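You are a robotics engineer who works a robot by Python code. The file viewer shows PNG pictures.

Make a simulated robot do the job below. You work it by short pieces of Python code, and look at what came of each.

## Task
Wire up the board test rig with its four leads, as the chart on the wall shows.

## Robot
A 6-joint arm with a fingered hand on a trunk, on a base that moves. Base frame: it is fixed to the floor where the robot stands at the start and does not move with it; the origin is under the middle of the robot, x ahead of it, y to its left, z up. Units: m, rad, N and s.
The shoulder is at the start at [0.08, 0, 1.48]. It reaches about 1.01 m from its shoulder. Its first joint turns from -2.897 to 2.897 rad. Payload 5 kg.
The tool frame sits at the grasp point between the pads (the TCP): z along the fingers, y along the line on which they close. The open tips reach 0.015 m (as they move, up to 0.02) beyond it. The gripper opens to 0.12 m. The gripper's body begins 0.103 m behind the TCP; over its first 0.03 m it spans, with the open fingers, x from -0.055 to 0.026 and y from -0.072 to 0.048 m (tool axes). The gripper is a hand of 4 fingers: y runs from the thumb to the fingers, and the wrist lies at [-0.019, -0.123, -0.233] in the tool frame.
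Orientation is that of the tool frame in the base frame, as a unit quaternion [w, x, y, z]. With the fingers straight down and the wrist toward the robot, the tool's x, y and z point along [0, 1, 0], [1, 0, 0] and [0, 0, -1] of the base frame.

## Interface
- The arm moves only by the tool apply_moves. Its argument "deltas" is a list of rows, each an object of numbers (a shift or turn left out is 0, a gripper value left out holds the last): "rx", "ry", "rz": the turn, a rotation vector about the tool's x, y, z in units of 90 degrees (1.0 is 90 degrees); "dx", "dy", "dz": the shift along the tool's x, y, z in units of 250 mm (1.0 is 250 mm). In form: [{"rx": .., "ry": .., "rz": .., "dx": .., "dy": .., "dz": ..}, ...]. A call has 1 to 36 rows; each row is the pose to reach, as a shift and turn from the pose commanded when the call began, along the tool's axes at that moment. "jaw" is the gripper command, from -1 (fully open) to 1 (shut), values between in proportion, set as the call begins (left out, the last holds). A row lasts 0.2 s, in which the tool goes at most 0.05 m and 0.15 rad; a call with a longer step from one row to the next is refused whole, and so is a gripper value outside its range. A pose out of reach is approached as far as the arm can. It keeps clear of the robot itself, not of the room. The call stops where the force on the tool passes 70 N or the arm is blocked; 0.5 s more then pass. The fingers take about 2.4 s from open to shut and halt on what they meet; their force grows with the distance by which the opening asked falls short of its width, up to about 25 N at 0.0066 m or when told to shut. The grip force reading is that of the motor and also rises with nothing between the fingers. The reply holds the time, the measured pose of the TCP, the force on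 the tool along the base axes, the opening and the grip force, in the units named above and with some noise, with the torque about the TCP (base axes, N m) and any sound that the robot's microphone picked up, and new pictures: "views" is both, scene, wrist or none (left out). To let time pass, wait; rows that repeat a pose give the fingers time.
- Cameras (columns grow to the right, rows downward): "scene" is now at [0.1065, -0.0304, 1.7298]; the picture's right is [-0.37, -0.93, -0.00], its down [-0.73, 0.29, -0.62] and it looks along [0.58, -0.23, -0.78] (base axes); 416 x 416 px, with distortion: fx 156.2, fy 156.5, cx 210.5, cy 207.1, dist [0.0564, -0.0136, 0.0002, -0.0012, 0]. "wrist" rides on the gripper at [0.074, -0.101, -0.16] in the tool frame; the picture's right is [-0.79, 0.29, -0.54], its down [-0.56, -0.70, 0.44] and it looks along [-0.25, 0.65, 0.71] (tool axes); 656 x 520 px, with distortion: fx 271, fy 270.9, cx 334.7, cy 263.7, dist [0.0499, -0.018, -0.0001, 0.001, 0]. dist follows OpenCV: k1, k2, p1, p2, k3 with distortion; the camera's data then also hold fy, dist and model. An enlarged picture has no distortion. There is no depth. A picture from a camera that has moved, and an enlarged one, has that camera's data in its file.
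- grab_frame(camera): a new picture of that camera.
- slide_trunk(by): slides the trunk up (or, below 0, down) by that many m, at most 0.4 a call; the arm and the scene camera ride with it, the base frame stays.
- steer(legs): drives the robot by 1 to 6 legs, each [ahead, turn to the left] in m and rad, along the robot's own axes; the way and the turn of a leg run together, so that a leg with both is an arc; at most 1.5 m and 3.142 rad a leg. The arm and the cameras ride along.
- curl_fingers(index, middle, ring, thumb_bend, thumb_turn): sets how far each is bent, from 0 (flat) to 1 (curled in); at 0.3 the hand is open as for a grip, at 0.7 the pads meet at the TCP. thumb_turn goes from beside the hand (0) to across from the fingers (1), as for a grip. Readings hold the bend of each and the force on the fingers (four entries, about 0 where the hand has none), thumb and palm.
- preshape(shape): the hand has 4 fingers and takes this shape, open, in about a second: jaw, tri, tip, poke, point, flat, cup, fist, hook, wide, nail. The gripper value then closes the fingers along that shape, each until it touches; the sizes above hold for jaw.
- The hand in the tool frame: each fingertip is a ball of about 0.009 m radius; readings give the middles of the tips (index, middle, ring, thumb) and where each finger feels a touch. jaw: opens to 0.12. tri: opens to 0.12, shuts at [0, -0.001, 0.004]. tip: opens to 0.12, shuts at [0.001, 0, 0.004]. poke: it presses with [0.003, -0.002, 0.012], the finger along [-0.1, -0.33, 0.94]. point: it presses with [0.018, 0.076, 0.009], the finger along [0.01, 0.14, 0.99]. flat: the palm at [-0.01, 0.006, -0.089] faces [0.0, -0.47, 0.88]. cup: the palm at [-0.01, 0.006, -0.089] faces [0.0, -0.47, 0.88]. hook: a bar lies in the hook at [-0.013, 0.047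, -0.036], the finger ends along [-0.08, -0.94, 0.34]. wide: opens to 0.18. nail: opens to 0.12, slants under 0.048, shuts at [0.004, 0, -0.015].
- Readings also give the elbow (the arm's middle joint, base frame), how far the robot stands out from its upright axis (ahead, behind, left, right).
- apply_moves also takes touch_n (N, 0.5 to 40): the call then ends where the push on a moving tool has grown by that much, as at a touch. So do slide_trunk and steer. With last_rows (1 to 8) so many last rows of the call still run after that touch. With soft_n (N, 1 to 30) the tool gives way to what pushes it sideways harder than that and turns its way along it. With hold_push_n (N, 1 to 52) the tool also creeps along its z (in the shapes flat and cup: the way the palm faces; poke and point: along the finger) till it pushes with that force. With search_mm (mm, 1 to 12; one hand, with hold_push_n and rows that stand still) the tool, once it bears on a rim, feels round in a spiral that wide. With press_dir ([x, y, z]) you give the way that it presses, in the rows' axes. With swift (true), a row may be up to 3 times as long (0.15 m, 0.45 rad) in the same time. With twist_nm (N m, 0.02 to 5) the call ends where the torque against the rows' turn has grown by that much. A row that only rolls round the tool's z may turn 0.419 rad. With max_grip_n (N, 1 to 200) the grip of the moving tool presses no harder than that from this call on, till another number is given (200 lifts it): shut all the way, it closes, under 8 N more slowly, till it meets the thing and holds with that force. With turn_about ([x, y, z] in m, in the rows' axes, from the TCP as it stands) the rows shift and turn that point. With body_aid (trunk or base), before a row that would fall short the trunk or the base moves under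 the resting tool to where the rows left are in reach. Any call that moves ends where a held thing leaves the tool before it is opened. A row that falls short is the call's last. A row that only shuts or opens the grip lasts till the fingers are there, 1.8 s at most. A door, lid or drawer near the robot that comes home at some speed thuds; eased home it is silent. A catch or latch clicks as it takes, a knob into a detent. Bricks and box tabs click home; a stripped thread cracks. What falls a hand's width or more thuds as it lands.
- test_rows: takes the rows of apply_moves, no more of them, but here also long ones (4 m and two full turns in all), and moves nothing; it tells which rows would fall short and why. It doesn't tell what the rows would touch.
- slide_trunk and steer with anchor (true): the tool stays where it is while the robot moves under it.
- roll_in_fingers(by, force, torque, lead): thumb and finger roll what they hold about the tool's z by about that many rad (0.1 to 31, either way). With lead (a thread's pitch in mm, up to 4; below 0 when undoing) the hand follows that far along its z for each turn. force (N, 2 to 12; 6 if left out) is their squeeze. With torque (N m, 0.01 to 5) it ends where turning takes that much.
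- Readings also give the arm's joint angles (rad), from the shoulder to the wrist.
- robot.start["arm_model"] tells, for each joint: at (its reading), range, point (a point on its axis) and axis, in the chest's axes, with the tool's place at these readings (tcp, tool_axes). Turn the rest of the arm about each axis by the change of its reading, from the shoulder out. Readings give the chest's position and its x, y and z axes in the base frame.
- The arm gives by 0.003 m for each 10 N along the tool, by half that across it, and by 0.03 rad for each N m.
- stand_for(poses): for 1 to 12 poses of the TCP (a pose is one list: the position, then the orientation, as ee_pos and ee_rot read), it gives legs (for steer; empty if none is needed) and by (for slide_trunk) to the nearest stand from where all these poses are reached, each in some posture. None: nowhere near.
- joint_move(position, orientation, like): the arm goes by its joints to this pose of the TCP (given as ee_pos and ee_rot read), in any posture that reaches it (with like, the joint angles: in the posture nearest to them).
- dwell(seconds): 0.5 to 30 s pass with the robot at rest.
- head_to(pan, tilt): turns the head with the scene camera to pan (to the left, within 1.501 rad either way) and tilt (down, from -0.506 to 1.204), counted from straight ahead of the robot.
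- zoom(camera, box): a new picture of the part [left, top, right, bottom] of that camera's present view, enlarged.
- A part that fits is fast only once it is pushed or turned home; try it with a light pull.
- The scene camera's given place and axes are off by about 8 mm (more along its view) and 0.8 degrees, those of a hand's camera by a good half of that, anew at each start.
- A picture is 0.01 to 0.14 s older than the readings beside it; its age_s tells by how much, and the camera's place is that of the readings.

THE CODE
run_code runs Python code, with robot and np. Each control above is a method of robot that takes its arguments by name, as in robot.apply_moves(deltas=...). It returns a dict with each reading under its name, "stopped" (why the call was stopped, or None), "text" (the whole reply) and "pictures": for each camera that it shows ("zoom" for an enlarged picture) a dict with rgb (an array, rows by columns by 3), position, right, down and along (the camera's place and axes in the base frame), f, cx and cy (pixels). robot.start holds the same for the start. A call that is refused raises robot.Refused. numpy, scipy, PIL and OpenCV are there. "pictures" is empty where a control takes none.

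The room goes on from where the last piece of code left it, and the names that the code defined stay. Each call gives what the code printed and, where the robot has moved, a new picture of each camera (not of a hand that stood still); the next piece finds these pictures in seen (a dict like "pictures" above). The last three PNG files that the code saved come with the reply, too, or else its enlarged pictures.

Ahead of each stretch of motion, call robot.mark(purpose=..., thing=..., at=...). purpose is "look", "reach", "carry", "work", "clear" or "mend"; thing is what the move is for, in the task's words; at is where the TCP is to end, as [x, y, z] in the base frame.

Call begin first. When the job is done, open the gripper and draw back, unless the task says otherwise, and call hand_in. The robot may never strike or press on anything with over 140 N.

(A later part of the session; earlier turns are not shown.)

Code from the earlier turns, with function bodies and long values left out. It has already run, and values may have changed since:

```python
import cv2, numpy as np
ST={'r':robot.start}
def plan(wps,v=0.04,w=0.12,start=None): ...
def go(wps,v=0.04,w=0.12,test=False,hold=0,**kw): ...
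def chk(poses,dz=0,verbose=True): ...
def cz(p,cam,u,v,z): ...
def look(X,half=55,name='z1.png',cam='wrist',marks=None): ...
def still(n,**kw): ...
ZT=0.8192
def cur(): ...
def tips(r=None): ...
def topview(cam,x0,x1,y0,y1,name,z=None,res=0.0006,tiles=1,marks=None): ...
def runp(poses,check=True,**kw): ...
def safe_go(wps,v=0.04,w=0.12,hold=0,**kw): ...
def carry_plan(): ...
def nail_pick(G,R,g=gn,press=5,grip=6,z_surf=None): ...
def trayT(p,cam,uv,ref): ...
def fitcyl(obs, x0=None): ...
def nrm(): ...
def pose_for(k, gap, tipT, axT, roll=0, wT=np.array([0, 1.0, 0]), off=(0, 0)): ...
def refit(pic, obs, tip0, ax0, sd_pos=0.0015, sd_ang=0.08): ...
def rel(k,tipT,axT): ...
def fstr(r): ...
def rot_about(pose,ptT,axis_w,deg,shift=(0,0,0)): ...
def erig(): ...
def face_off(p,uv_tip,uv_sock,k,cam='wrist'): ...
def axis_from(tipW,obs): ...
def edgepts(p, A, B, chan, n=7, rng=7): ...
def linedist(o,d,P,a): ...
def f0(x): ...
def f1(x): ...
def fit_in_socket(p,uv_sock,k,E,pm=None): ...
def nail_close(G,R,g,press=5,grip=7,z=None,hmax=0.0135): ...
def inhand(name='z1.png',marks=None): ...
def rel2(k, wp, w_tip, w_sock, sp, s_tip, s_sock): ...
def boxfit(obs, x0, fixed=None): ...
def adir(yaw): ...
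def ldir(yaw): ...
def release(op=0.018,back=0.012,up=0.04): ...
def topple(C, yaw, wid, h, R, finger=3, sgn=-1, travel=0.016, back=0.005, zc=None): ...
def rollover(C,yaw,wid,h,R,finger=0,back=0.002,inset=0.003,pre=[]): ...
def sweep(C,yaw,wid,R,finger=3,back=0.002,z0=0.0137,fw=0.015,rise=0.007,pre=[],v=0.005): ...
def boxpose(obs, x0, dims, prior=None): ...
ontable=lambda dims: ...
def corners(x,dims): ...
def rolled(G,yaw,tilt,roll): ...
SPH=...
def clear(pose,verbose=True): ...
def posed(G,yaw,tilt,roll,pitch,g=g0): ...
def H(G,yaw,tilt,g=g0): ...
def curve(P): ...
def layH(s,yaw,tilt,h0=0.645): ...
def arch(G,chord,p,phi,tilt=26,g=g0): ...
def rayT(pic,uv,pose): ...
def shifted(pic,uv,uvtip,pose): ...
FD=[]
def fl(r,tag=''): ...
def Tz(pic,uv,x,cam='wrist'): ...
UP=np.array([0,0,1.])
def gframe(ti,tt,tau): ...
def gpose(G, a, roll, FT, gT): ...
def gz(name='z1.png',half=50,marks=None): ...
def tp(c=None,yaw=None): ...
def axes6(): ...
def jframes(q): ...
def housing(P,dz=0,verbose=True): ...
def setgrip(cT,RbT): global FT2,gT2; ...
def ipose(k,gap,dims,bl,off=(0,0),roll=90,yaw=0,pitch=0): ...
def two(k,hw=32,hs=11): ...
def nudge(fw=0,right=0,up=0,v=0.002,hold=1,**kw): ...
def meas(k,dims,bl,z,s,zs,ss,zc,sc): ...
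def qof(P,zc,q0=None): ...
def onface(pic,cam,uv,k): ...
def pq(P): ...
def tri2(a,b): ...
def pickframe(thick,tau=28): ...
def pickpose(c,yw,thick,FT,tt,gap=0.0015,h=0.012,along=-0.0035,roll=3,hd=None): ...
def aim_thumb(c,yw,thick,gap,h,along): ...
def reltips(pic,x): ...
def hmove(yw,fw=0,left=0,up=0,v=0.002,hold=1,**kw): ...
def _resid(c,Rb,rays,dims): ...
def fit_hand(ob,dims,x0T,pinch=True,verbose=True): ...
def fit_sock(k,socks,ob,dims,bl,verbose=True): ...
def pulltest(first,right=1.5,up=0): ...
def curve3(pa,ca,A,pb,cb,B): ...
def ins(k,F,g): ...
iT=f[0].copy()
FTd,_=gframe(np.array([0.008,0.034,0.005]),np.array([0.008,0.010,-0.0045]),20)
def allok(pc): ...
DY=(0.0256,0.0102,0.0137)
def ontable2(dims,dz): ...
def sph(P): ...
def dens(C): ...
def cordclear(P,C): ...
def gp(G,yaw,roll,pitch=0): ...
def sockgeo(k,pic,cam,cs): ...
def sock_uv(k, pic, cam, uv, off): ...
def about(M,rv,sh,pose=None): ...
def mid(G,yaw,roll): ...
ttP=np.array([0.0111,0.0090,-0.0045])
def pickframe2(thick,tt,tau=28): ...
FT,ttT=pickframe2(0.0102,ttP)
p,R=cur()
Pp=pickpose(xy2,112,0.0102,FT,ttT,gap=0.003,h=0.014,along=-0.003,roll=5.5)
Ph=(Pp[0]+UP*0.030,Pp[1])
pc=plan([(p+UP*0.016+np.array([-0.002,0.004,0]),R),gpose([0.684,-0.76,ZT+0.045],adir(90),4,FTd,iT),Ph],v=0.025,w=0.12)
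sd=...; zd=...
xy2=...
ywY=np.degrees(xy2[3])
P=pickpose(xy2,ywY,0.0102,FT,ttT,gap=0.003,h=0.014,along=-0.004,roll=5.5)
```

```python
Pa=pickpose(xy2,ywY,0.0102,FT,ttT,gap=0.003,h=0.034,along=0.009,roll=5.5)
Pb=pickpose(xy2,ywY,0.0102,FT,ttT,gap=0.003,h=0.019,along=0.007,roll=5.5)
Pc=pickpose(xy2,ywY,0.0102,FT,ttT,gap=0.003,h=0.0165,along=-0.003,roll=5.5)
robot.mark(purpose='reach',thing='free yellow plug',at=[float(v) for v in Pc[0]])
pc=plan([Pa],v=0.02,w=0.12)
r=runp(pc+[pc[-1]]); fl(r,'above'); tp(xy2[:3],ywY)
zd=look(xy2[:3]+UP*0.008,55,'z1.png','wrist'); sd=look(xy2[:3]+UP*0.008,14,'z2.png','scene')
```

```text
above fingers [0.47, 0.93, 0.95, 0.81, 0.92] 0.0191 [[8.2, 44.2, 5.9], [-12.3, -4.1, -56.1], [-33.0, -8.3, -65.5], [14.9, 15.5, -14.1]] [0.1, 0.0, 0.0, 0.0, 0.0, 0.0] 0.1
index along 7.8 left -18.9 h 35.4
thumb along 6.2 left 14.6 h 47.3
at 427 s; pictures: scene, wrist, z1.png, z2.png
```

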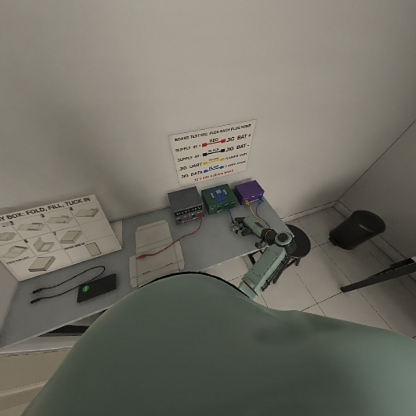

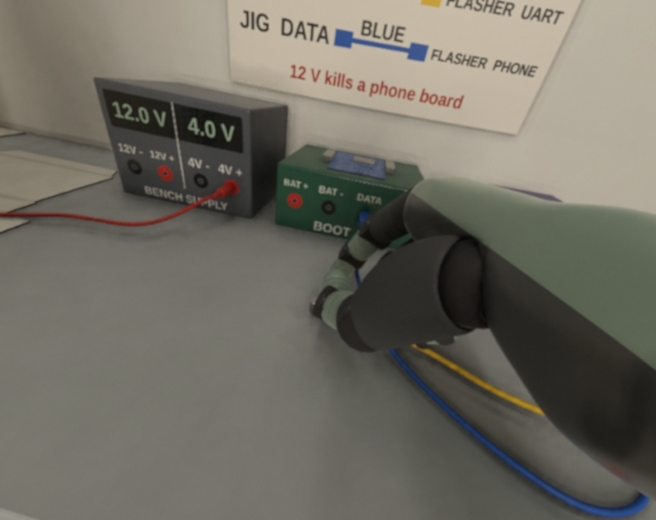

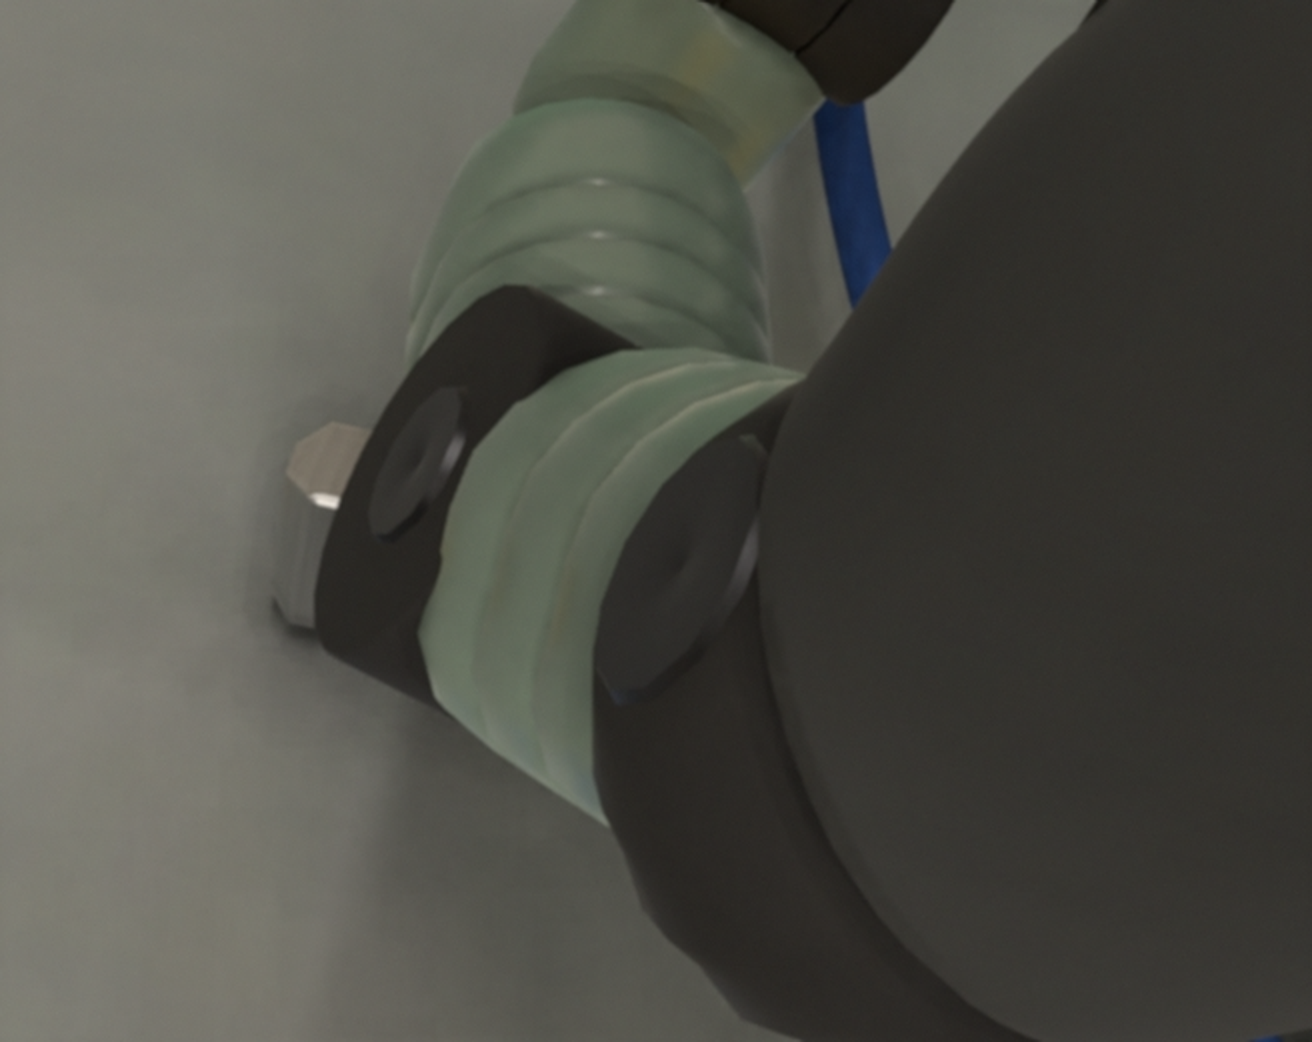

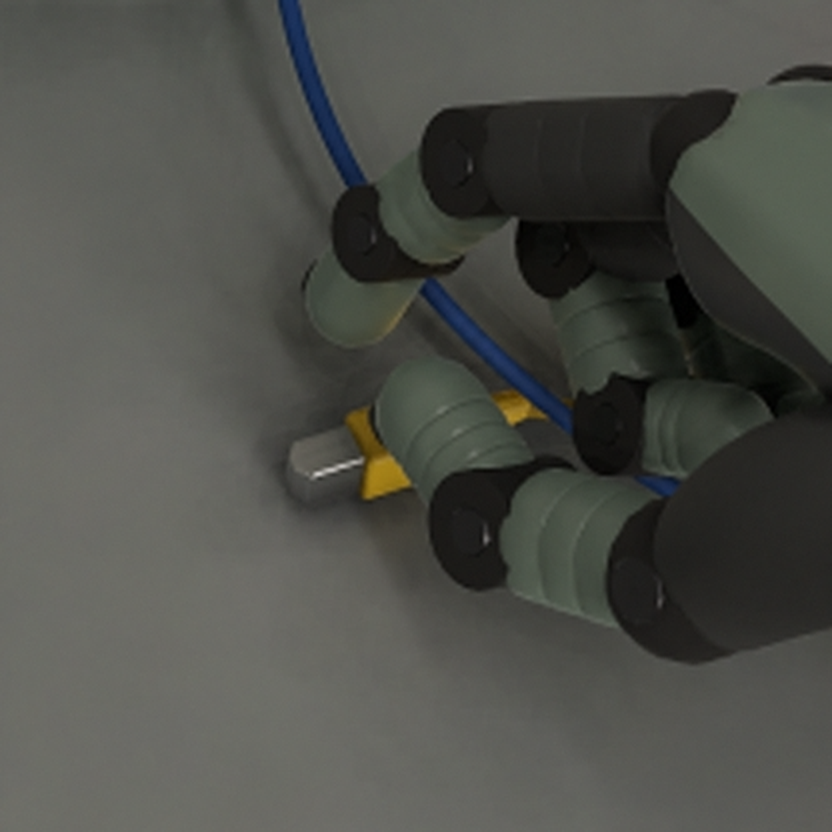

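```python
fl(robot.curl_fingers(thumb_bend=0.795,thumb_turn=0.945),'set'); tp(xy2[:3],ywY)
for t in FD[:]: 
    if t[0] in ('set','tuck','open','level','down','fw'): print(t[0],t[2],(np.array(t[3])[[0,3]]*1e3).round(1).tolist())
```

```text
set fingers [0.47, 0.93, 0.95, 0.81, 0.92] 0.0191 [[8.2, 44.2, 5.9], [-12.3, -4.1, -56.1], [-33.0, -8.3, -65.5], [14.9, 15.5, -14.1]] [0.1, 0.0, 0.0, 0.1, 0.0, 0.0] 0.1
index along 8.5 left -18.8 h 34.0
thumb along 6.8 left 14.8 h 45.9
down [0.47, 0.93, 0.95, 0.79, 1.0] [[7.2, 43.6, 5.0], [4.4, 11.6, -7.0]]
level [0.47, 0.93, 0.95, 0.79, 0.99] [[7.2, 43.6, 5.0], [9.7, 10.0, -4.7]]
open [0.49, 0.93, 0.95, 0.62, 0.96] [[9.3, 39.3, 7.1], [12.3, -8.1, 1.1]]
set [0.48, 0.93, 0.95, 0.79, 1.0] [[7.7, 41.2, 5.2], [7.1, 9.4, -4.1]]
set [0.48, 0.93, 0.95, 0.79, 0.99] [[7.7, 41.2, 5.2], [11.1, 9.1, -3.8]]
down [0.48, 0.93, 0.95, 0.79, 0.99] [[7.7, 41.2, 5.2], [11.1, 9.1, -3.8]]
open [0.46, 0.93, 0.95, 0.79, 0.99] [[7.8, 46.8, 5.0], [10.9, 8.6, -3.4]]
fw [0.46, 0.93, 0.95, 0.79, 0.99] [[7.8, 44.4, 5.2], [10.9, 8.6, -3.4]]
tuck [0.45, 0.93, 0.95, 0.94, 0.93] [[8.3, 45.8, 4.7], [14.1, 29.7, -23.5]]
set [0.46, 0.93, 0.95, 0.8, 0.99] [[7.8, 44.7, 4.7], [11.2, 11.0, -6.6]]
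down [0.46, 0.93, 0.95, 0.79, 0.98] [[7.8, 44.7, 4.7], [11.5, 8.7, -5.3]]
open [0.47, 0.93, 0.95, 0.79, 0.99] [[7.7, 43.2, 5.0], [11.3, 8.9, -3.8]]
level [0.47, 0.93, 0.95, 0.78, 0.99] [[7.7, 43.2, 5.0], [11.1, 9.1, -5.3]]
open [0.47, 0.93, 0.95, 0.89, 0.85] [[7.6, 43.1, 5.8], [24.1, 12.0, -19.9]]
tuck [0.45, 0.93, 0.95, 0.94, 0.92] [[8.1, 46.0, 5.0], [14.5, 31.2, -25.5]]
set [0.47, 0.93, 0.95, 0.82, 0.92] [[8.2, 44.2, 5.9], [14.0, 15.9, -14.1]]
set [0.47, 0.93, 0.95, 0.81, 0.92] [[8.2, 44.2, 5.9], [14.9, 15.5, -14.1]]
at 428 s; pictures: scene, wrist
```

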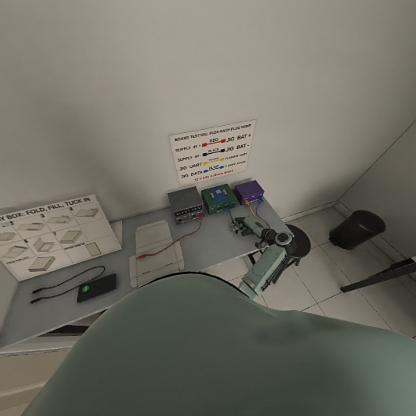

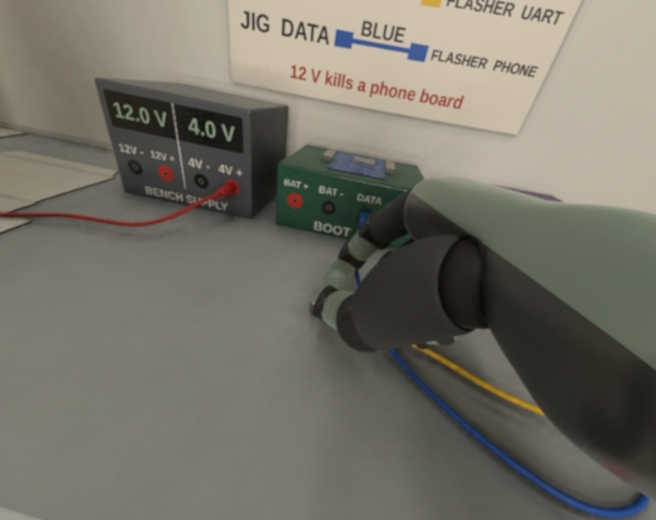

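```python
r=still(1,max_grip_n=30); fl(r,'g30')
fl(robot.curl_fingers(thumb_bend=0.76,thumb_turn=0.945),'set'); tp(xy2[:3],ywY)
```

```text
g30 fingers [0.47, 0.93, 0.95, 0.81, 0.93] 0.0191 [[8.2, 44.2, 5.9], [-12.3, -4.1, -56.1], [-33.0, -8.3, -65.5], [14.0, 15.7, -12.6]] [0.0, 0.0, 0.0, 0.0, 0.0, 0.0] 0.0
set fingers [0.47, 0.93, 0.95, 0.76, 0.99] 0.0264 [[8.2, 44.2, 5.9], [-12.3, -4.1, -56.1], [-33.0, -8.3, -65.5], [9.7, 3.0, -0.8]] [0.0, 0.1, 0.0, 0.0, 0.1, 0.0] 0.0
index along 8.5 left -18.7 h 34.0
thumb along 9.5 left 22.7 h 29.0
at 429 s; pictures: scene, wrist
```

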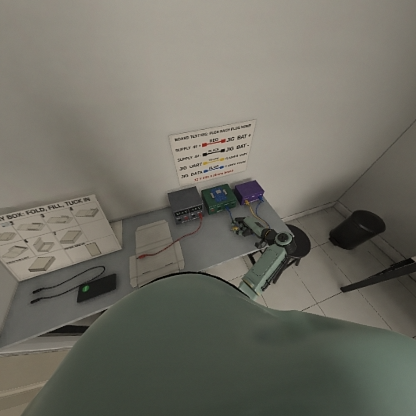

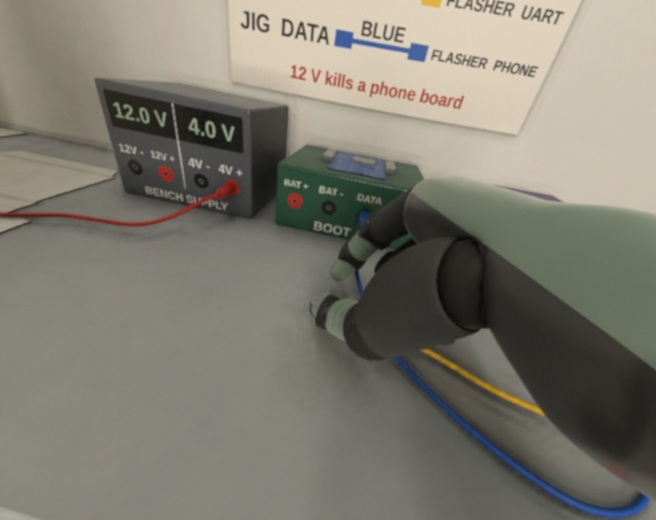

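```python
fl(robot.curl_fingers(thumb_bend=0.795),'set')
FT,ttT=pickframe(0.0102); print(ttT)
Pb=pickpose(xy2,ywY,0.0102,FT,ttT,gap=0.003,h=0.020,along=0.007,roll=5.5)
Pc=pickpose(xy2,ywY,0.0102,FT,ttT,gap=0.003,h=0.0170,along=-0.004,roll=5.5)
f=np.array(ST['r']['fingertips'])
for P in (Pb,Pc):
    for i in (0,3):
        e=P[0]+P[1]@f[i]-xy2[:3]; print(i,'along %.1f left %.1f h %.1f'%(e@adir(ywY)*1e3,e@ldir(ywY)*1e3,(e[2]+xy2[2]-ZT)*1e3))
if abs(ttT[2]+0.004)<0.003:
    r=safe_go([Pb,Pc],v=0.005,w=0.05,hold=1,max_grip_n=6); fl(r,'down'); tp(xy2[:3],ywY); print(r['contact_force'],r.get('touch'))
    zf=gz('z1.png',50); sd=look(xy2[:3]+UP*0.008,12,'z2.png','scene')
```

```text
set fingers [0.47, 0.93, 0.95, 0.79, 0.99] 0.0212 [[8.2, 44.2, 5.9], [-12.3, -4.1, -56.1], [-33.0, -8.3, -65.5], [11.2, 9.1, -4.2]] [0.0, 0.0, 0.1, 0.0, 0.0, 0.1] 0.0
[ 0.0112  0.0091 -0.0042]
0 along 6.8 left -19.5 h 19.6
3 along 7.0 left 17.1 h 20.0
0 along -4.2 left -19.5 h 16.6
3 along -4.0 left 17.1 h 17.0
down fingers [0.47, 0.93, 0.95, 0.79, 0.99] 0.0212 [[8.2, 44.2, 5.9], [-12.3, -4.1, -56.1], [-33.0, -8.3, -65.5], [11.2, 9.1, -4.2]] [0.0, 0.0, 0.1, 0.1, 0.1, 0.1] 0.1
index along -4.5 left -19.1 h 16.3
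thumb along -4.2 left 17.5 h 16.5
[0.4, 0.0, 0.3] None
at 431 s; pictures: scene, wrist, z1.png, z2.png
```

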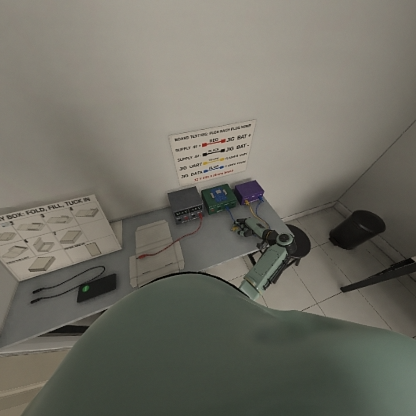

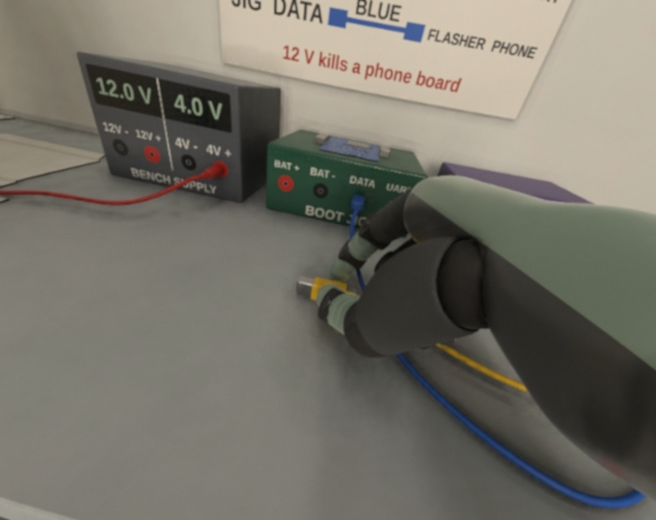

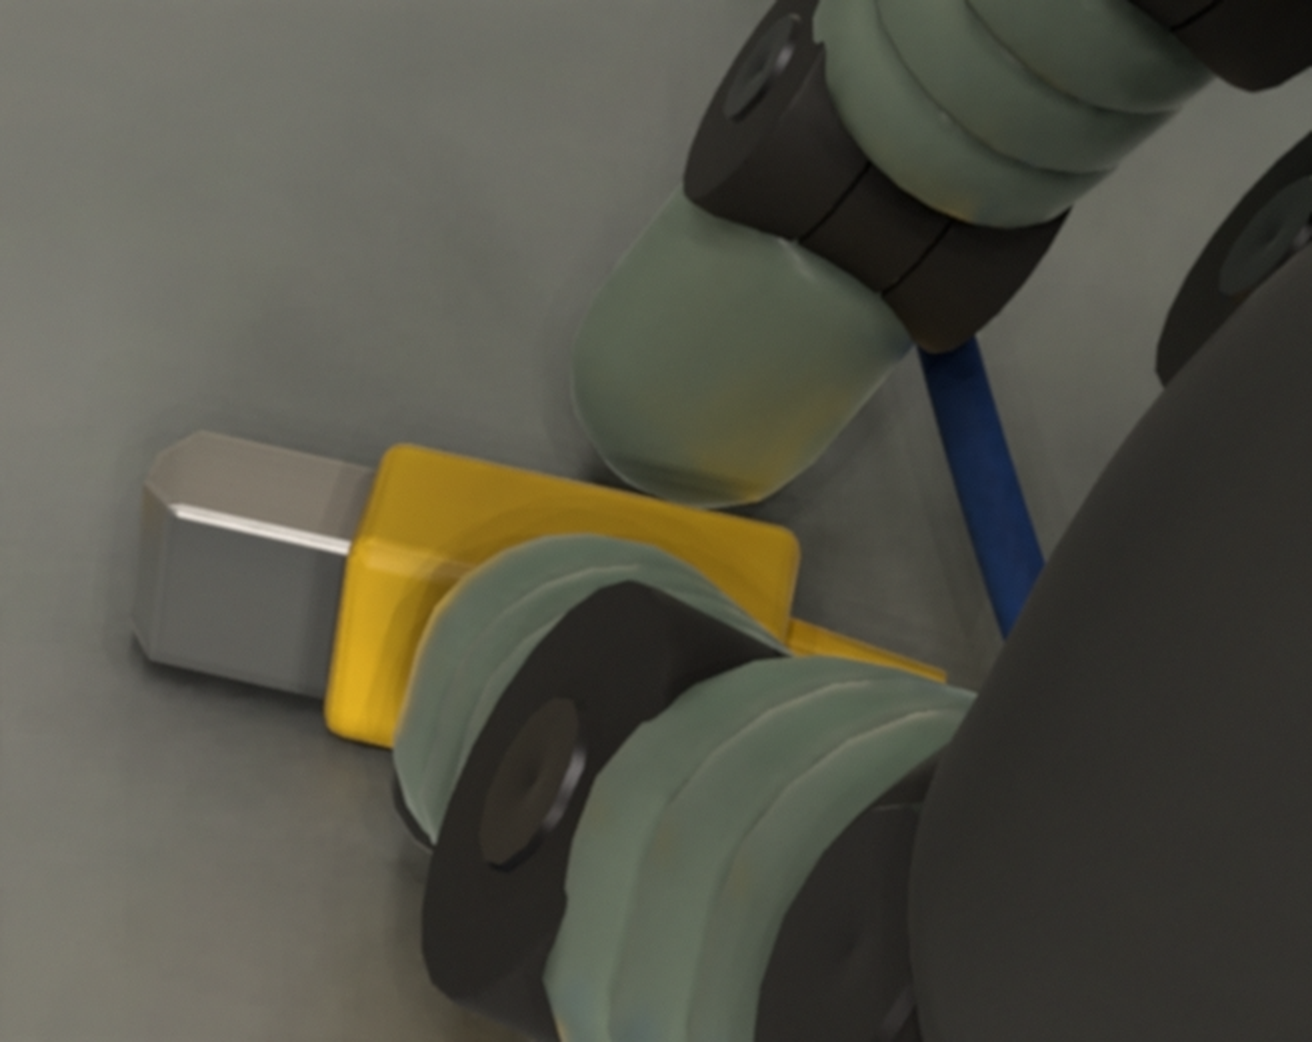

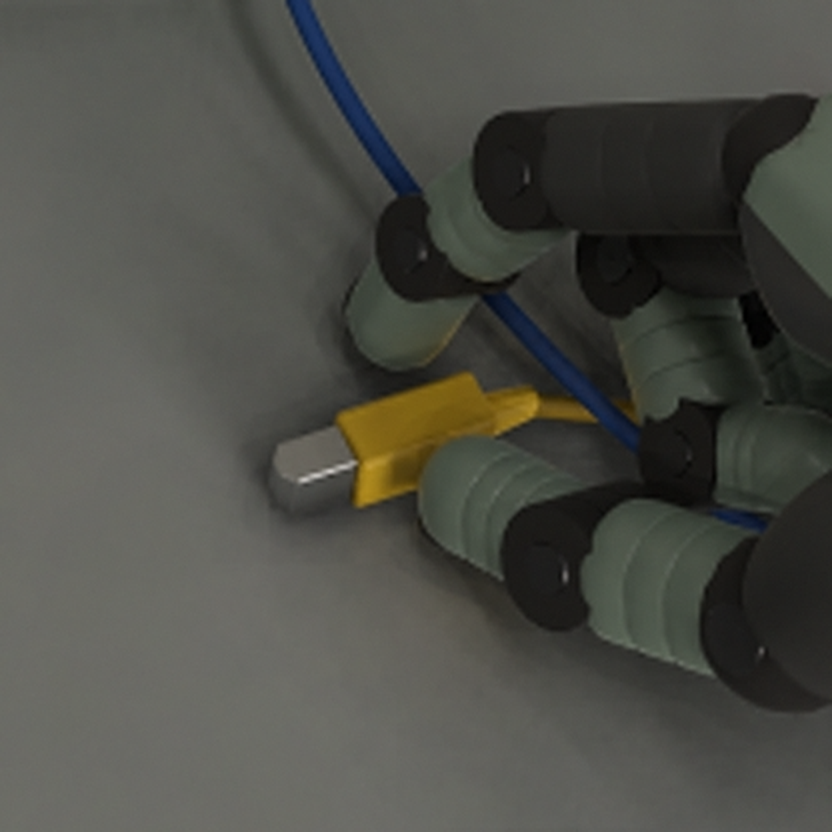

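```python
x_,Rb=boxpose([(zf,'wrist',(393,441),(1,-1,1)),(zf,'wrist',(352,548),(1,1,1)),(zf,'wrist',(324,734),(1,1,-1)),(zf,'wrist',(802,531),(-1,-1,1)),
   (sd,'scene',(334,413),(1,-1,1)),(sd,'scene',(356,508),(1,1,-1)),(sd,'scene',(471,371),(-1,-1,1))],xy2,DY,ontable(DY))
reltips(zf,x_)
x2_,Rb=boxpose([(zf,'wrist',(393,441),(1,-1,1)),(zf,'wrist',(352,548),(1,1,1)),(zf,'wrist',(324,734),(1,1,-1)),(zf,'wrist',(802,531),(-1,-1,1))],xy2,DY,lambda x,R:[(x[2]-ZT-0.0083)/0.0005,x[4]*30,x[5]*30])
reltips(zf,x2_)
```

```text
centre [ 0.6824 -0.688 ] z-ZT 7.3 yaw,pitch,roll [86.2 -1.2  0.6] rms 0.7
index along -5.0 left -18.4 h 16.3
thumb along -3.0 left 18.2 h 16.5
centre [ 0.6809 -0.6879] z-ZT 8.4 yaw,pitch,roll [87.2 -0.2 -0.1] rms 0.63
index along -5.3 left -19.9 h 16.3
thumb along -2.6 left 16.7 h 16.5
at 431 s; pictures: none, as the robot has not moved
```

```python
ywY=86.5
T=tips(); M=(T[0]+T[3])/2
P=about(M,UP*np.radians(3.0),-adir(ywY)*0.001-ldir(ywY)*0.0022-UP*0.0025)
r=go([P,(P[0]-UP*0.002,P[1])],v=0.0015,w=0.03,touch_n=1.5); fl(r,'low'); print(r['contact_force'],r.get('touch')); tp(x_[:3],ywY)
zf=gz('z1.png',50)
```

```text
low fingers [0.47, 0.93, 0.95, 0.79, 0.99] 0.0207 [[7.7, 44.0, 4.8], [-12.3, -4.1, -56.1], [-33.0, -8.3, -65.5], [10.7, 9.6, -4.0]] [0.0, 0.0, 0.0, 0.0, 0.6, 0.0] 0.1
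[-0.3, -0.1, 0.4] [None, None, None, [0.0058, 0.0108, 0.0059]]
index along -6.2 left -21.2 h 13.5
thumb along -5.2 left 14.4 h 12.8
at 433 s; pictures: scene, wrist, z1.png
```

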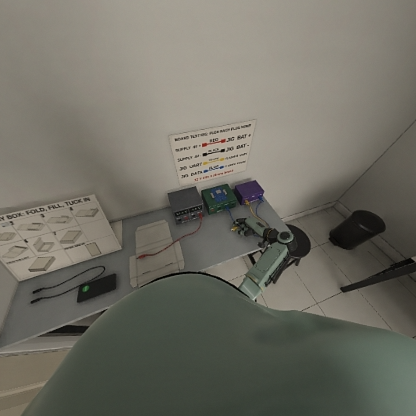

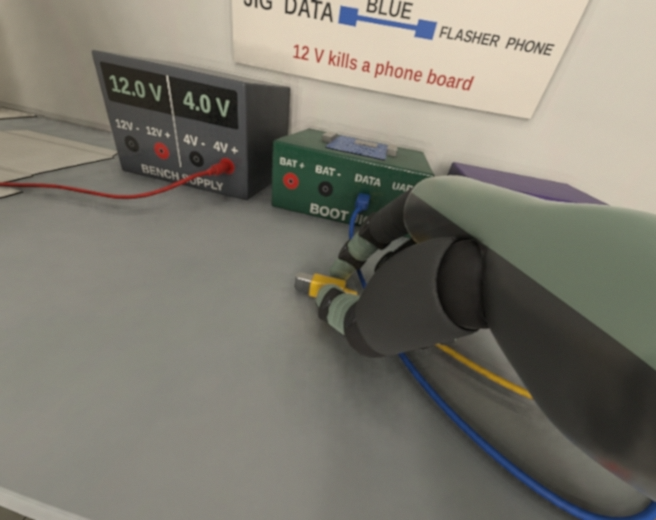

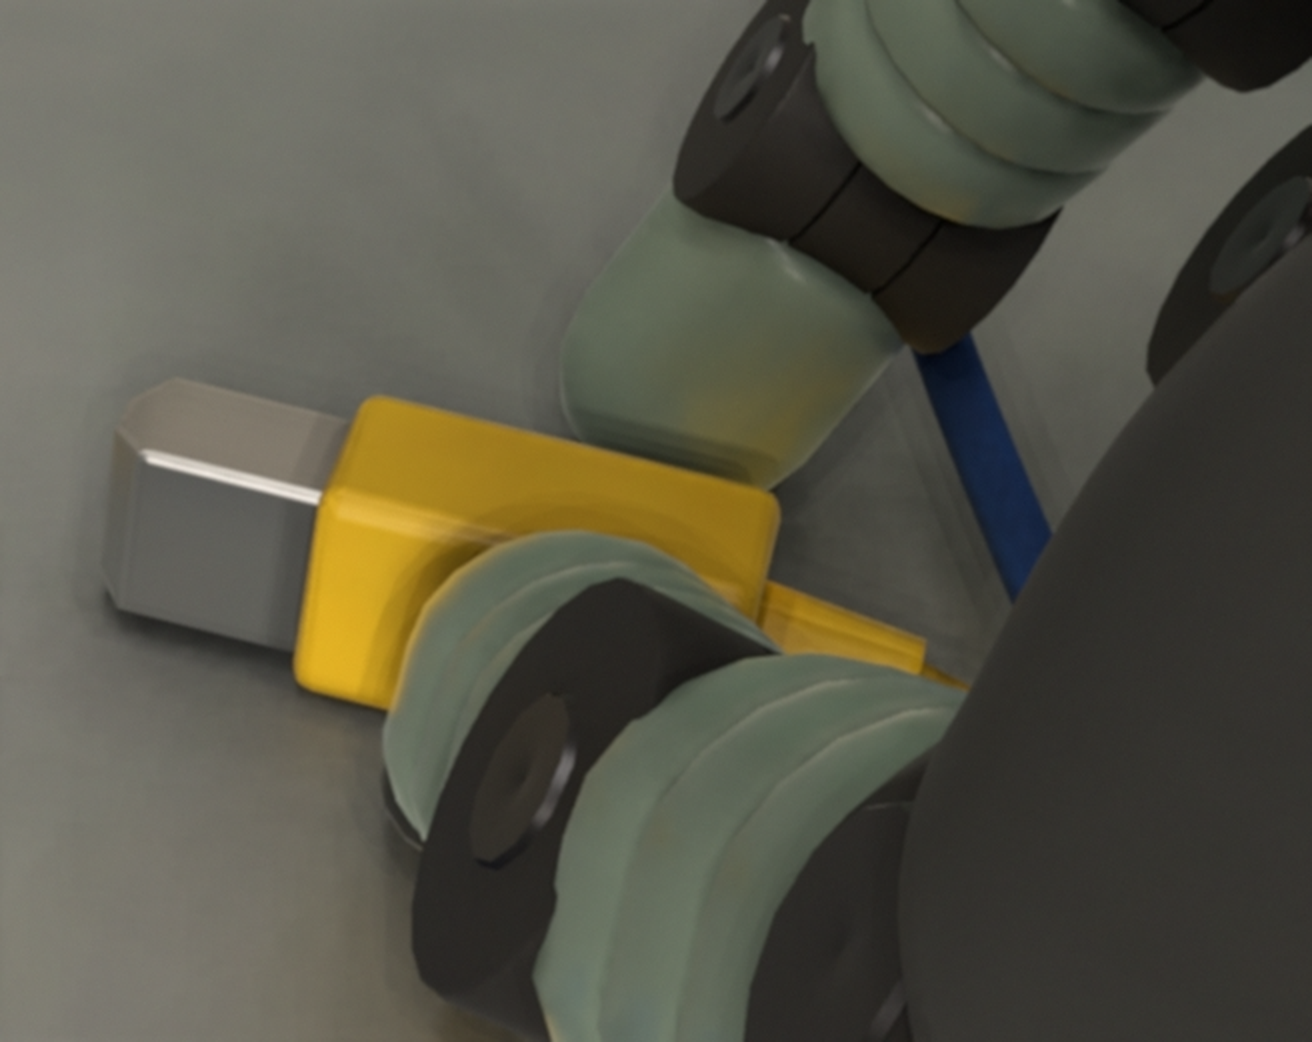

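```python
fl(robot.curl_fingers(index=0.57),'close'); print(ST['r'].get('touch'))
fl(still(1,max_grip_n=18),'g18')
fl(robot.curl_fingers(index=0.605,thumb_bend=0.83),'firm'); print(ST['r'].get('touch'),ST['r']['contact_force'])
zf=gz('z1.png',50)
```

```text
close fingers [0.53, 0.93, 0.95, 0.78, 0.98] 0.0136 [[7.8, 35.2, 5.5], [-12.3, -4.1, -56.1], [-33.0, -8.3, -65.5], [11.5, 8.3, -4.6]] [1.3, 0.0, 0.0, 0.1, 3.5, 0.1] 2.2
[[0.0087, 0.0271, 0.0031], None, None, [0.0083, 0.0104, 0.0057]]
g18 fingers [0.52, 0.93, 0.95, 0.78, 0.98] 0.013 [[7.8, 35.2, 5.5], [-12.3, -4.1, -56.1], [-33.0, -8.3, -65.5], [11.9, 9.3, -3.7]] [1.9, 0.0, 0.0, 0.0, 4.2, 0.0] 3.0
firm fingers [0.52, 0.93, 0.95, 0.81, 0.98] 0.0118 [[7.8, 35.8, 6.3], [-12.3, -4.1, -56.1], [-33.0, -8.3, -65.5], [12.6, 11.3, -4.6]] [7.2, 0.0, 0.1, 0.1, 5.2, 0.0] 5.9
[[0.0082, 0.0316, 0.0054], None, None, [0.0122, 0.0181, -0.0021]] [-0.4, -0.5, 1.9]
at 436 s; pictures: scene, wrist, z1.png
```

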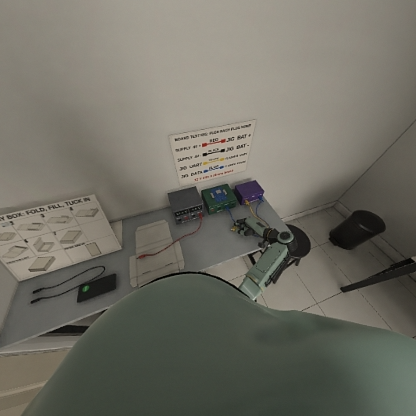

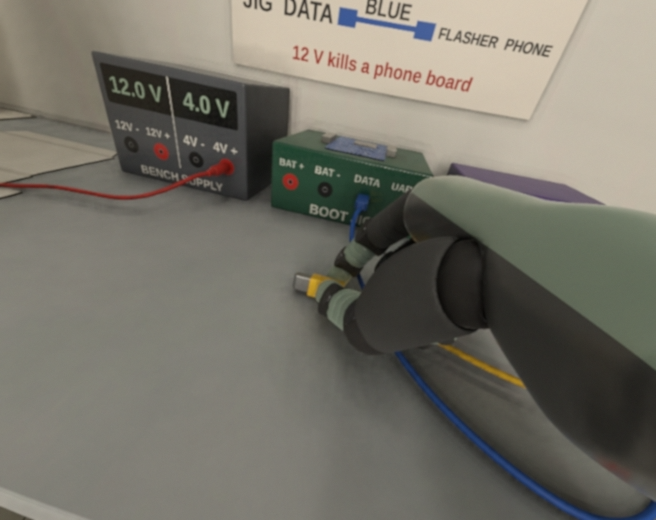

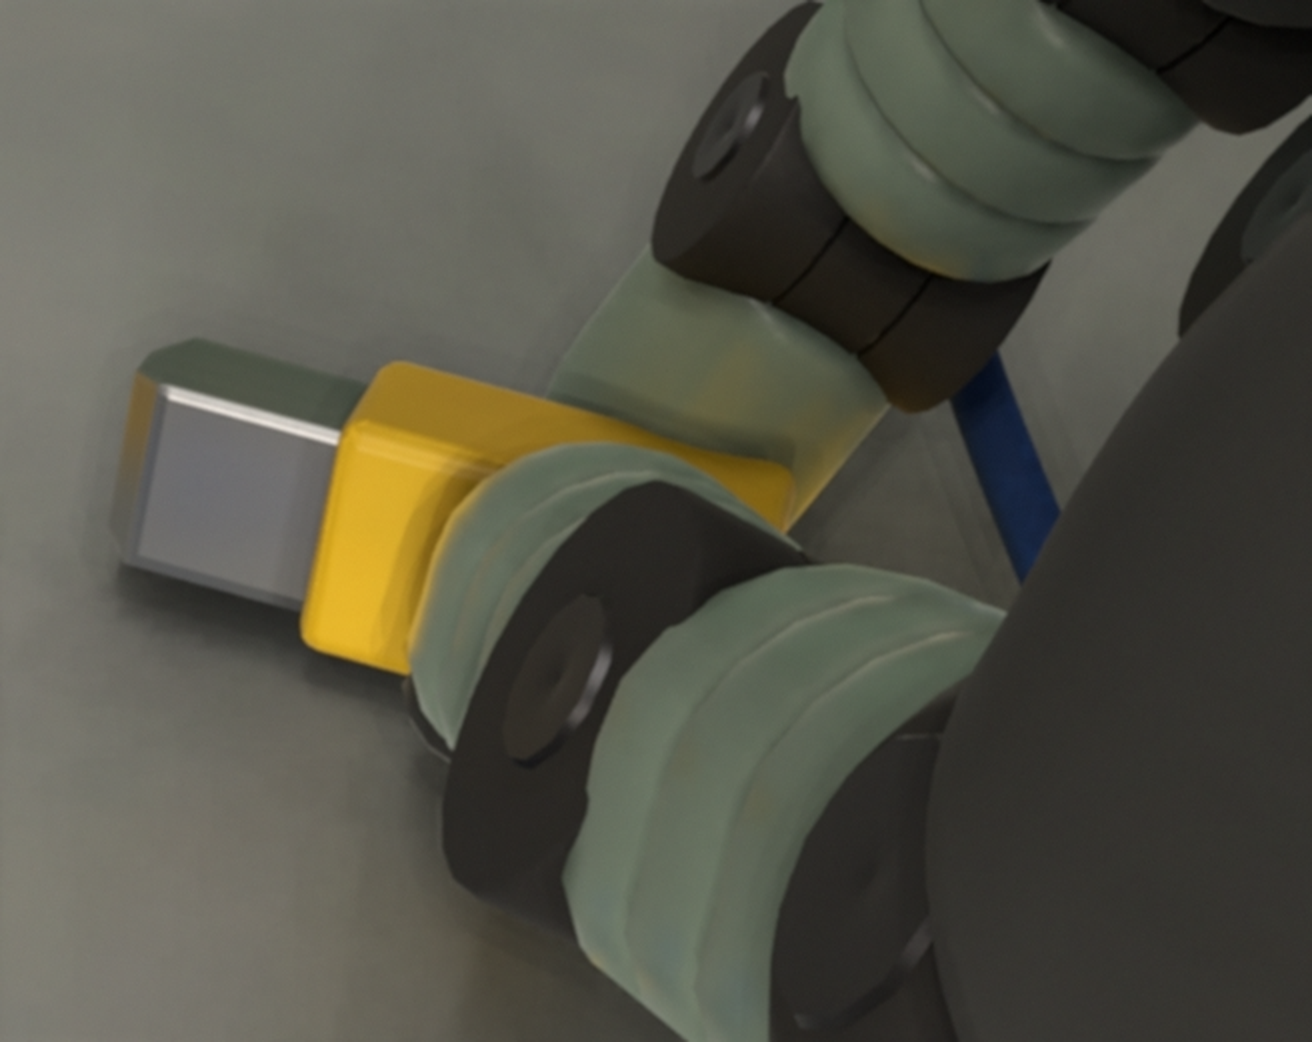

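```python
ob=[(zf,'wrist',(390,359),(1,-1,1)),(zf,'wrist',(345,428),(1,1,1)),(zf,'wrist',(299,644),(1,1,-1)),(zf,'wrist',(797,468),(-1,-1,1)),(zf,'wrist',(408,675),(0,1,-1))]
cT,RbT=fit_hand(ob,DY,(np.array([0.0132,0.0213,0.006]),np.array([[0.8692,0.2032,0.4508],[-0.011,-0.9034,0.4286],[0.4943,-0.3775,-0.783]])))
U_,S_,V_=np.linalg.svd(RbT); RbT=U_@V_
setgrip(cT,RbT)
Ps=ipose('UART',0.014,DY,0.013); Pf=ipose('UART',-0.016,DY,0.013)
clear(Ps); clear(Pf); print(); sph(Ps); housing(Pf)
p,R=cur(); G0=p+R@gT2; a0=R@FT2[:,0]; d0=R@FT2[:,1]
print('now',G0,np.degrees(np.arctan2(a0[1],a0[0])),np.degrees(np.arcsin(a0[2])),np.degrees(np.arcsin(-d0[2])), Ps[0]+Ps[1]@gT2)
P1=gp([0.684,-0.684,0.85],84,-4); P2=gp([0.694,-0.685,0.893],68,10)
W=[P1,P2,gp([0.725,-0.715,0.902],35,45),gp([0.757,-0.742,0.885],5,80),gp([0.774,-0.745,0.865],-3,89),Ps]
pc=plan(W,v=0.025,w=0.12); chk(pc); allok(pc)
for P in pc: clear(P); print((P[0]+P[1]@gT2).round(3))
```

```text
centre [13.2 21.9  7. ] axis [ 0.885 -0.071  0.461] normal [-0.156  0.887  0.436] rms 0.23
 index [ -6.1 -12.9   4.5] thumb [-5.1 14.4  3.8] touch [[-5.8, -8.7, 3.4], [-4.8, 7.2, 4.8]]
table iDIP 12  box tTip 36 table iDIP 12  box tTip 6 
  iTip [ 0.774 -0.748] bottom h 16
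  iDIP [ 0.767 -0.762] bottom h 12
  iPIP [ 0.753 -0.787] bottom h 14
  iMCP [ 0.734 -0.816] bottom h 43
  tTip [ 0.775 -0.747] bottom h 43
   tIP [ 0.764 -0.754] bottom h 68
  tMCP [ 0.75  -0.764] bottom h 93
  mPIP [ 0.734 -0.769] bottom h 35
  rPIP [ 0.711 -0.758] bottom h 39
  mDIP [ 0.736 -0.76 ] bottom h 61
  rDIP [ 0.712 -0.754] bottom h 64
  rMCP [ 0.68  -0.793] bottom h 44
 tBase [ 0.722 -0.784] bottom h 124
   cam [ 0.76  -0.842] bottom h 204
  cuff [ 0.678 -0.816] bottom h 148
 wrist [ 0.645 -0.84 ] bottom h 211
wrist [ 0.676 -0.841  1.085] table 212 boxes [295. 207. 202.]
now [ 0.684  -0.6877  0.8281] 86.49328938672946 0.7434247359795182 11.02699164652685 [ 0.7808 -0.7438  0.8569]
n 23 worst 0.0 min [ 0.89  0.07  1.27  0.32 -1.95 -1.  ] max [ 1.22  0.57  1.98  1.26 -1.43  1.26] end [ 0.91  0.57  1.27  0.51 -1.87  1.26]
every row is in reach
table iTip 6  box iPIP 111 [ 0.684 -0.687  0.832]
table tTip 17  box iDIP 115 [ 0.684 -0.685  0.841]
table tTip 27  box iDIP 116 [ 0.685 -0.684  0.852]
table iTip 43  box iDIP 113 [ 0.688 -0.684  0.867]
table iTip 58  box iDIP 110 [ 0.691 -0.684  0.884]
table iTip 67  box iDIP 108 [ 0.694 -0.685  0.893]
table iTip 70  box iDIP 105 [ 0.698 -0.688  0.897]
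table iTip 72  box iDIP 102 [ 0.702 -0.692  0.9  ]
table iTip 73  box iDIP 98 [ 0.706 -0.696  0.902]
table iTip 73  box iDIP 94 [ 0.711 -0.701  0.904]
table iTip 72  box iDIP 90 [ 0.716 -0.705  0.904]
table iTip 71  box iDIP 86 [ 0.72  -0.71   0.904]
table iTip 68  box iDIP 83 [ 0.725 -0.715  0.902]
table iTip 65  box iDIP 80 [ 0.729 -0.719  0.9  ]
table iTip 62  box iDIP 77 [ 0.733 -0.723  0.898]
table iTip 59  box iDIP 75 [ 0.737 -0.728  0.896]
table iTip 56  box iDIP 72 [ 0.741 -0.732  0.894]
table iTip 52  box iTip 69 [ 0.746 -0.736  0.891]
table iTip 48  box iTip 65 [ 0.751 -0.74   0.888]
table iDIP 44  box iTip 59 [ 0.758 -0.742  0.885]
table iDIP 32  box tTip 51 [ 0.766 -0.745  0.875]
table iDIP 19  box tTip 41 [ 0.775 -0.745  0.863]
table iDIP 12  box tTip 36 [ 0.781 -0.744  0.857]
at 436 s; pictures: scene, wrist
```

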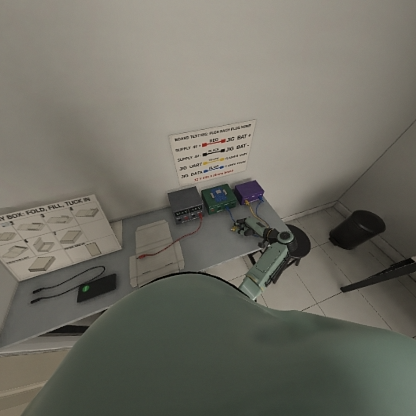

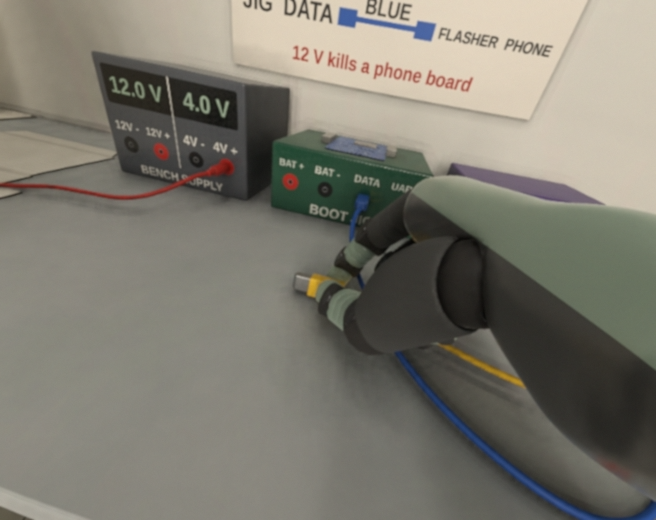

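```python
W=[gp([0.6845,-0.684,0.85],85,12),gp([0.694,-0.685,0.893],68,20),gp([0.725,-0.715,0.902],35,48),gp([0.757,-0.742,0.885],5,80),gp([0.774,-0.745,0.865],-3,89),Ps]
pc=plan(W,v=0.025,w=0.12); chk(pc)
k=int(np.argmin([np.linalg.norm(P[0]-W[2][0]) for P in pc])); print(k,len(pc))
robot.mark(purpose='carry',thing='yellow lead plug to JIG UART',at=[float(v) for v in Ps[0]])
if allok(pc):
    r=runp(pc[:k+1]); fl(r,'lift'); print(r['contact_force'],r.get('touch'))
    rest=pc[k+1:]
    zf=gz('z1.png',110); sd=look([0.71,-0.75,0.86],24,'z2.png','scene')
```

```text
n 20 worst 0.0 min [ 0.89  0.15  1.27  0.33 -1.95 -0.81] max [ 1.16  0.57  1.94  1.03 -1.57  1.26] end [ 0.91  0.57  1.27  0.51 -1.87  1.26]
10 20
every row is in reach
lift fingers [0.52, 0.93, 0.95, 0.81, 0.98] 0.0118 [[7.8, 35.8, 6.3], [-12.3, -4.1, -56.1], [-33.0, -8.3, -65.5], [12.6, 11.3, -4.6]] [5.6, 0.0, 0.0, 0.0, 5.4, 0.1] 5.6
[0.3, -0.8, 0.0] [[0.009, 0.0297, 0.0009], None, None, [0.0114, 0.0177, -0.0022]]
at 438 s; pictures: scene, wrist, z1.png, z2.png
```

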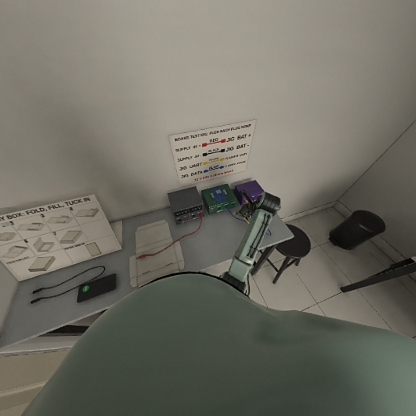

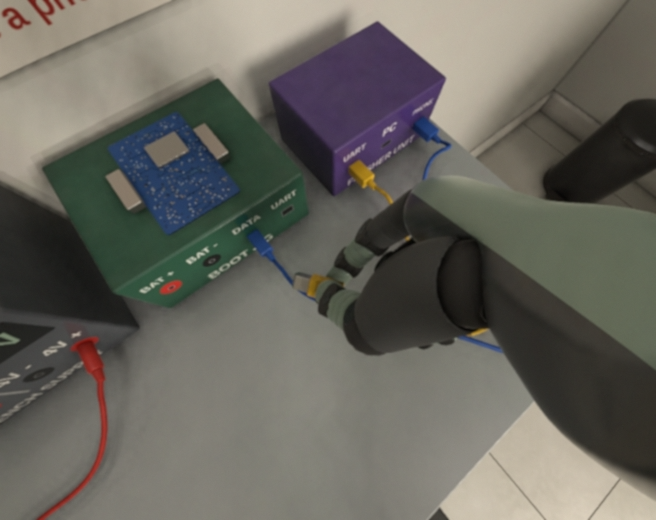

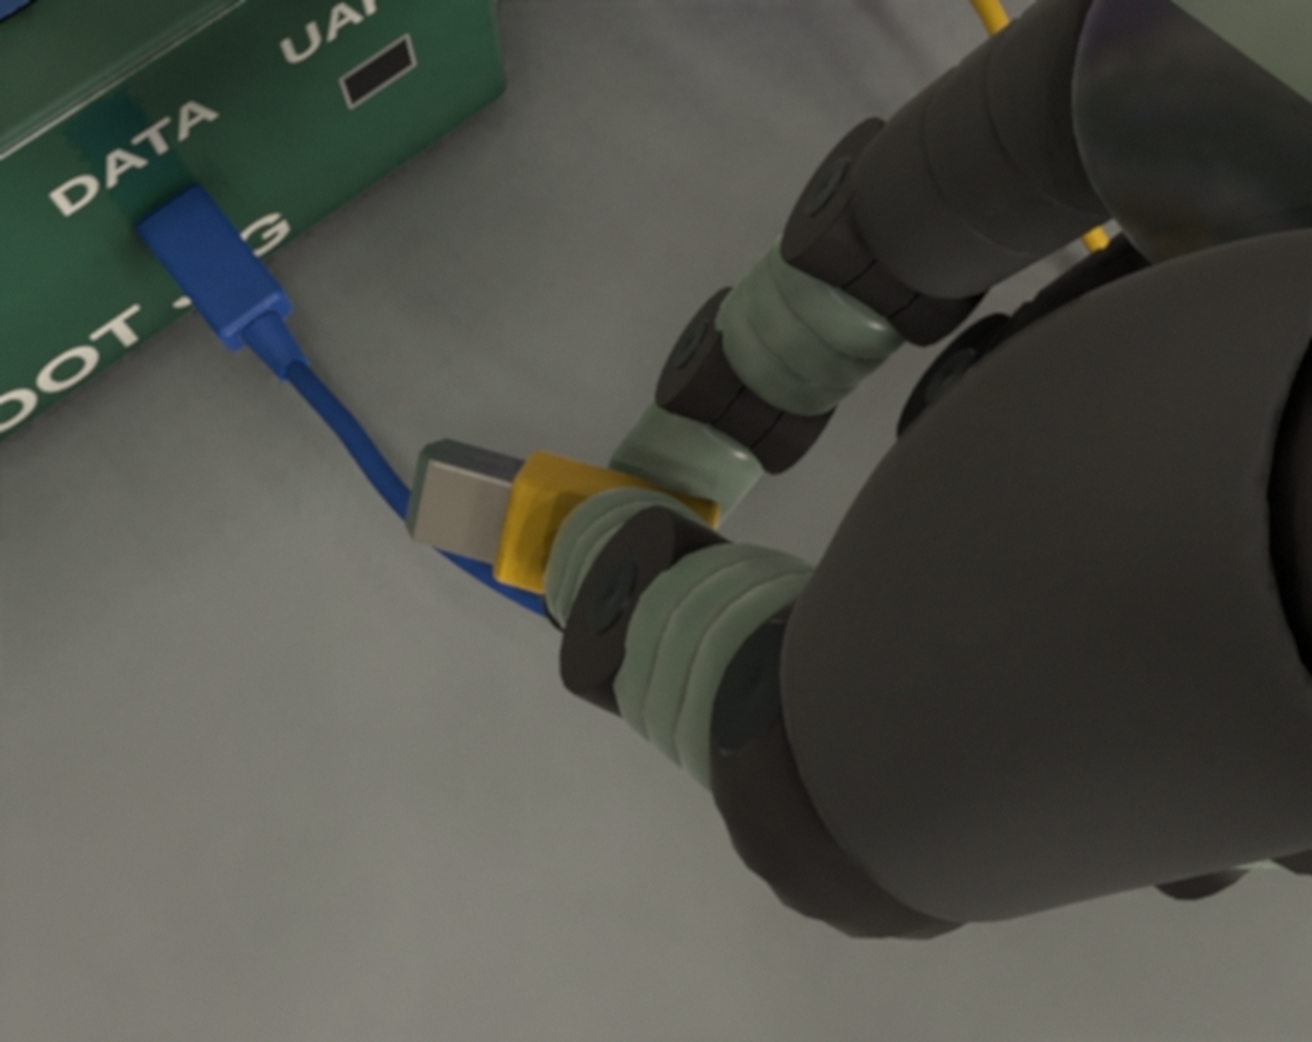

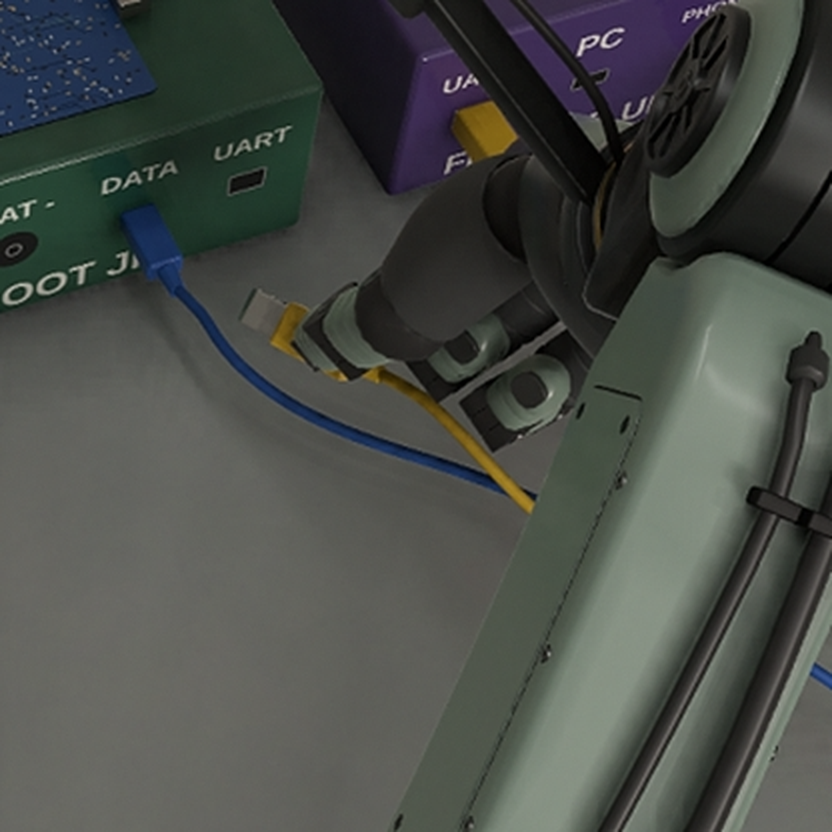

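```python
pc=plan(W[3:],v=0.02,w=0.12)
r=runp(pc+[pc[-1]]); fl(r,'standoff'); print(r['contact_force'],r.get('touch'))
z,s=two('UART',40,12)
```

```text
standoff fingers [0.52, 0.93, 0.95, 0.81, 0.98] 0.0118 [[7.8, 35.8, 6.3], [-12.3, -4.1, -56.1], [-33.0, -8.3, -65.5], [12.6, 11.3, -4.6]] [5.5, 0.1, 0.0, 0.1, 5.4, 0.0] 5.9
[1.2, 1.1, 0.4] [[0.0091, 0.0303, 0.001], None, None, [0.0115, 0.018, -0.0024]]
at 441 s; pictures: scene, wrist, z1.png, z2.png
```

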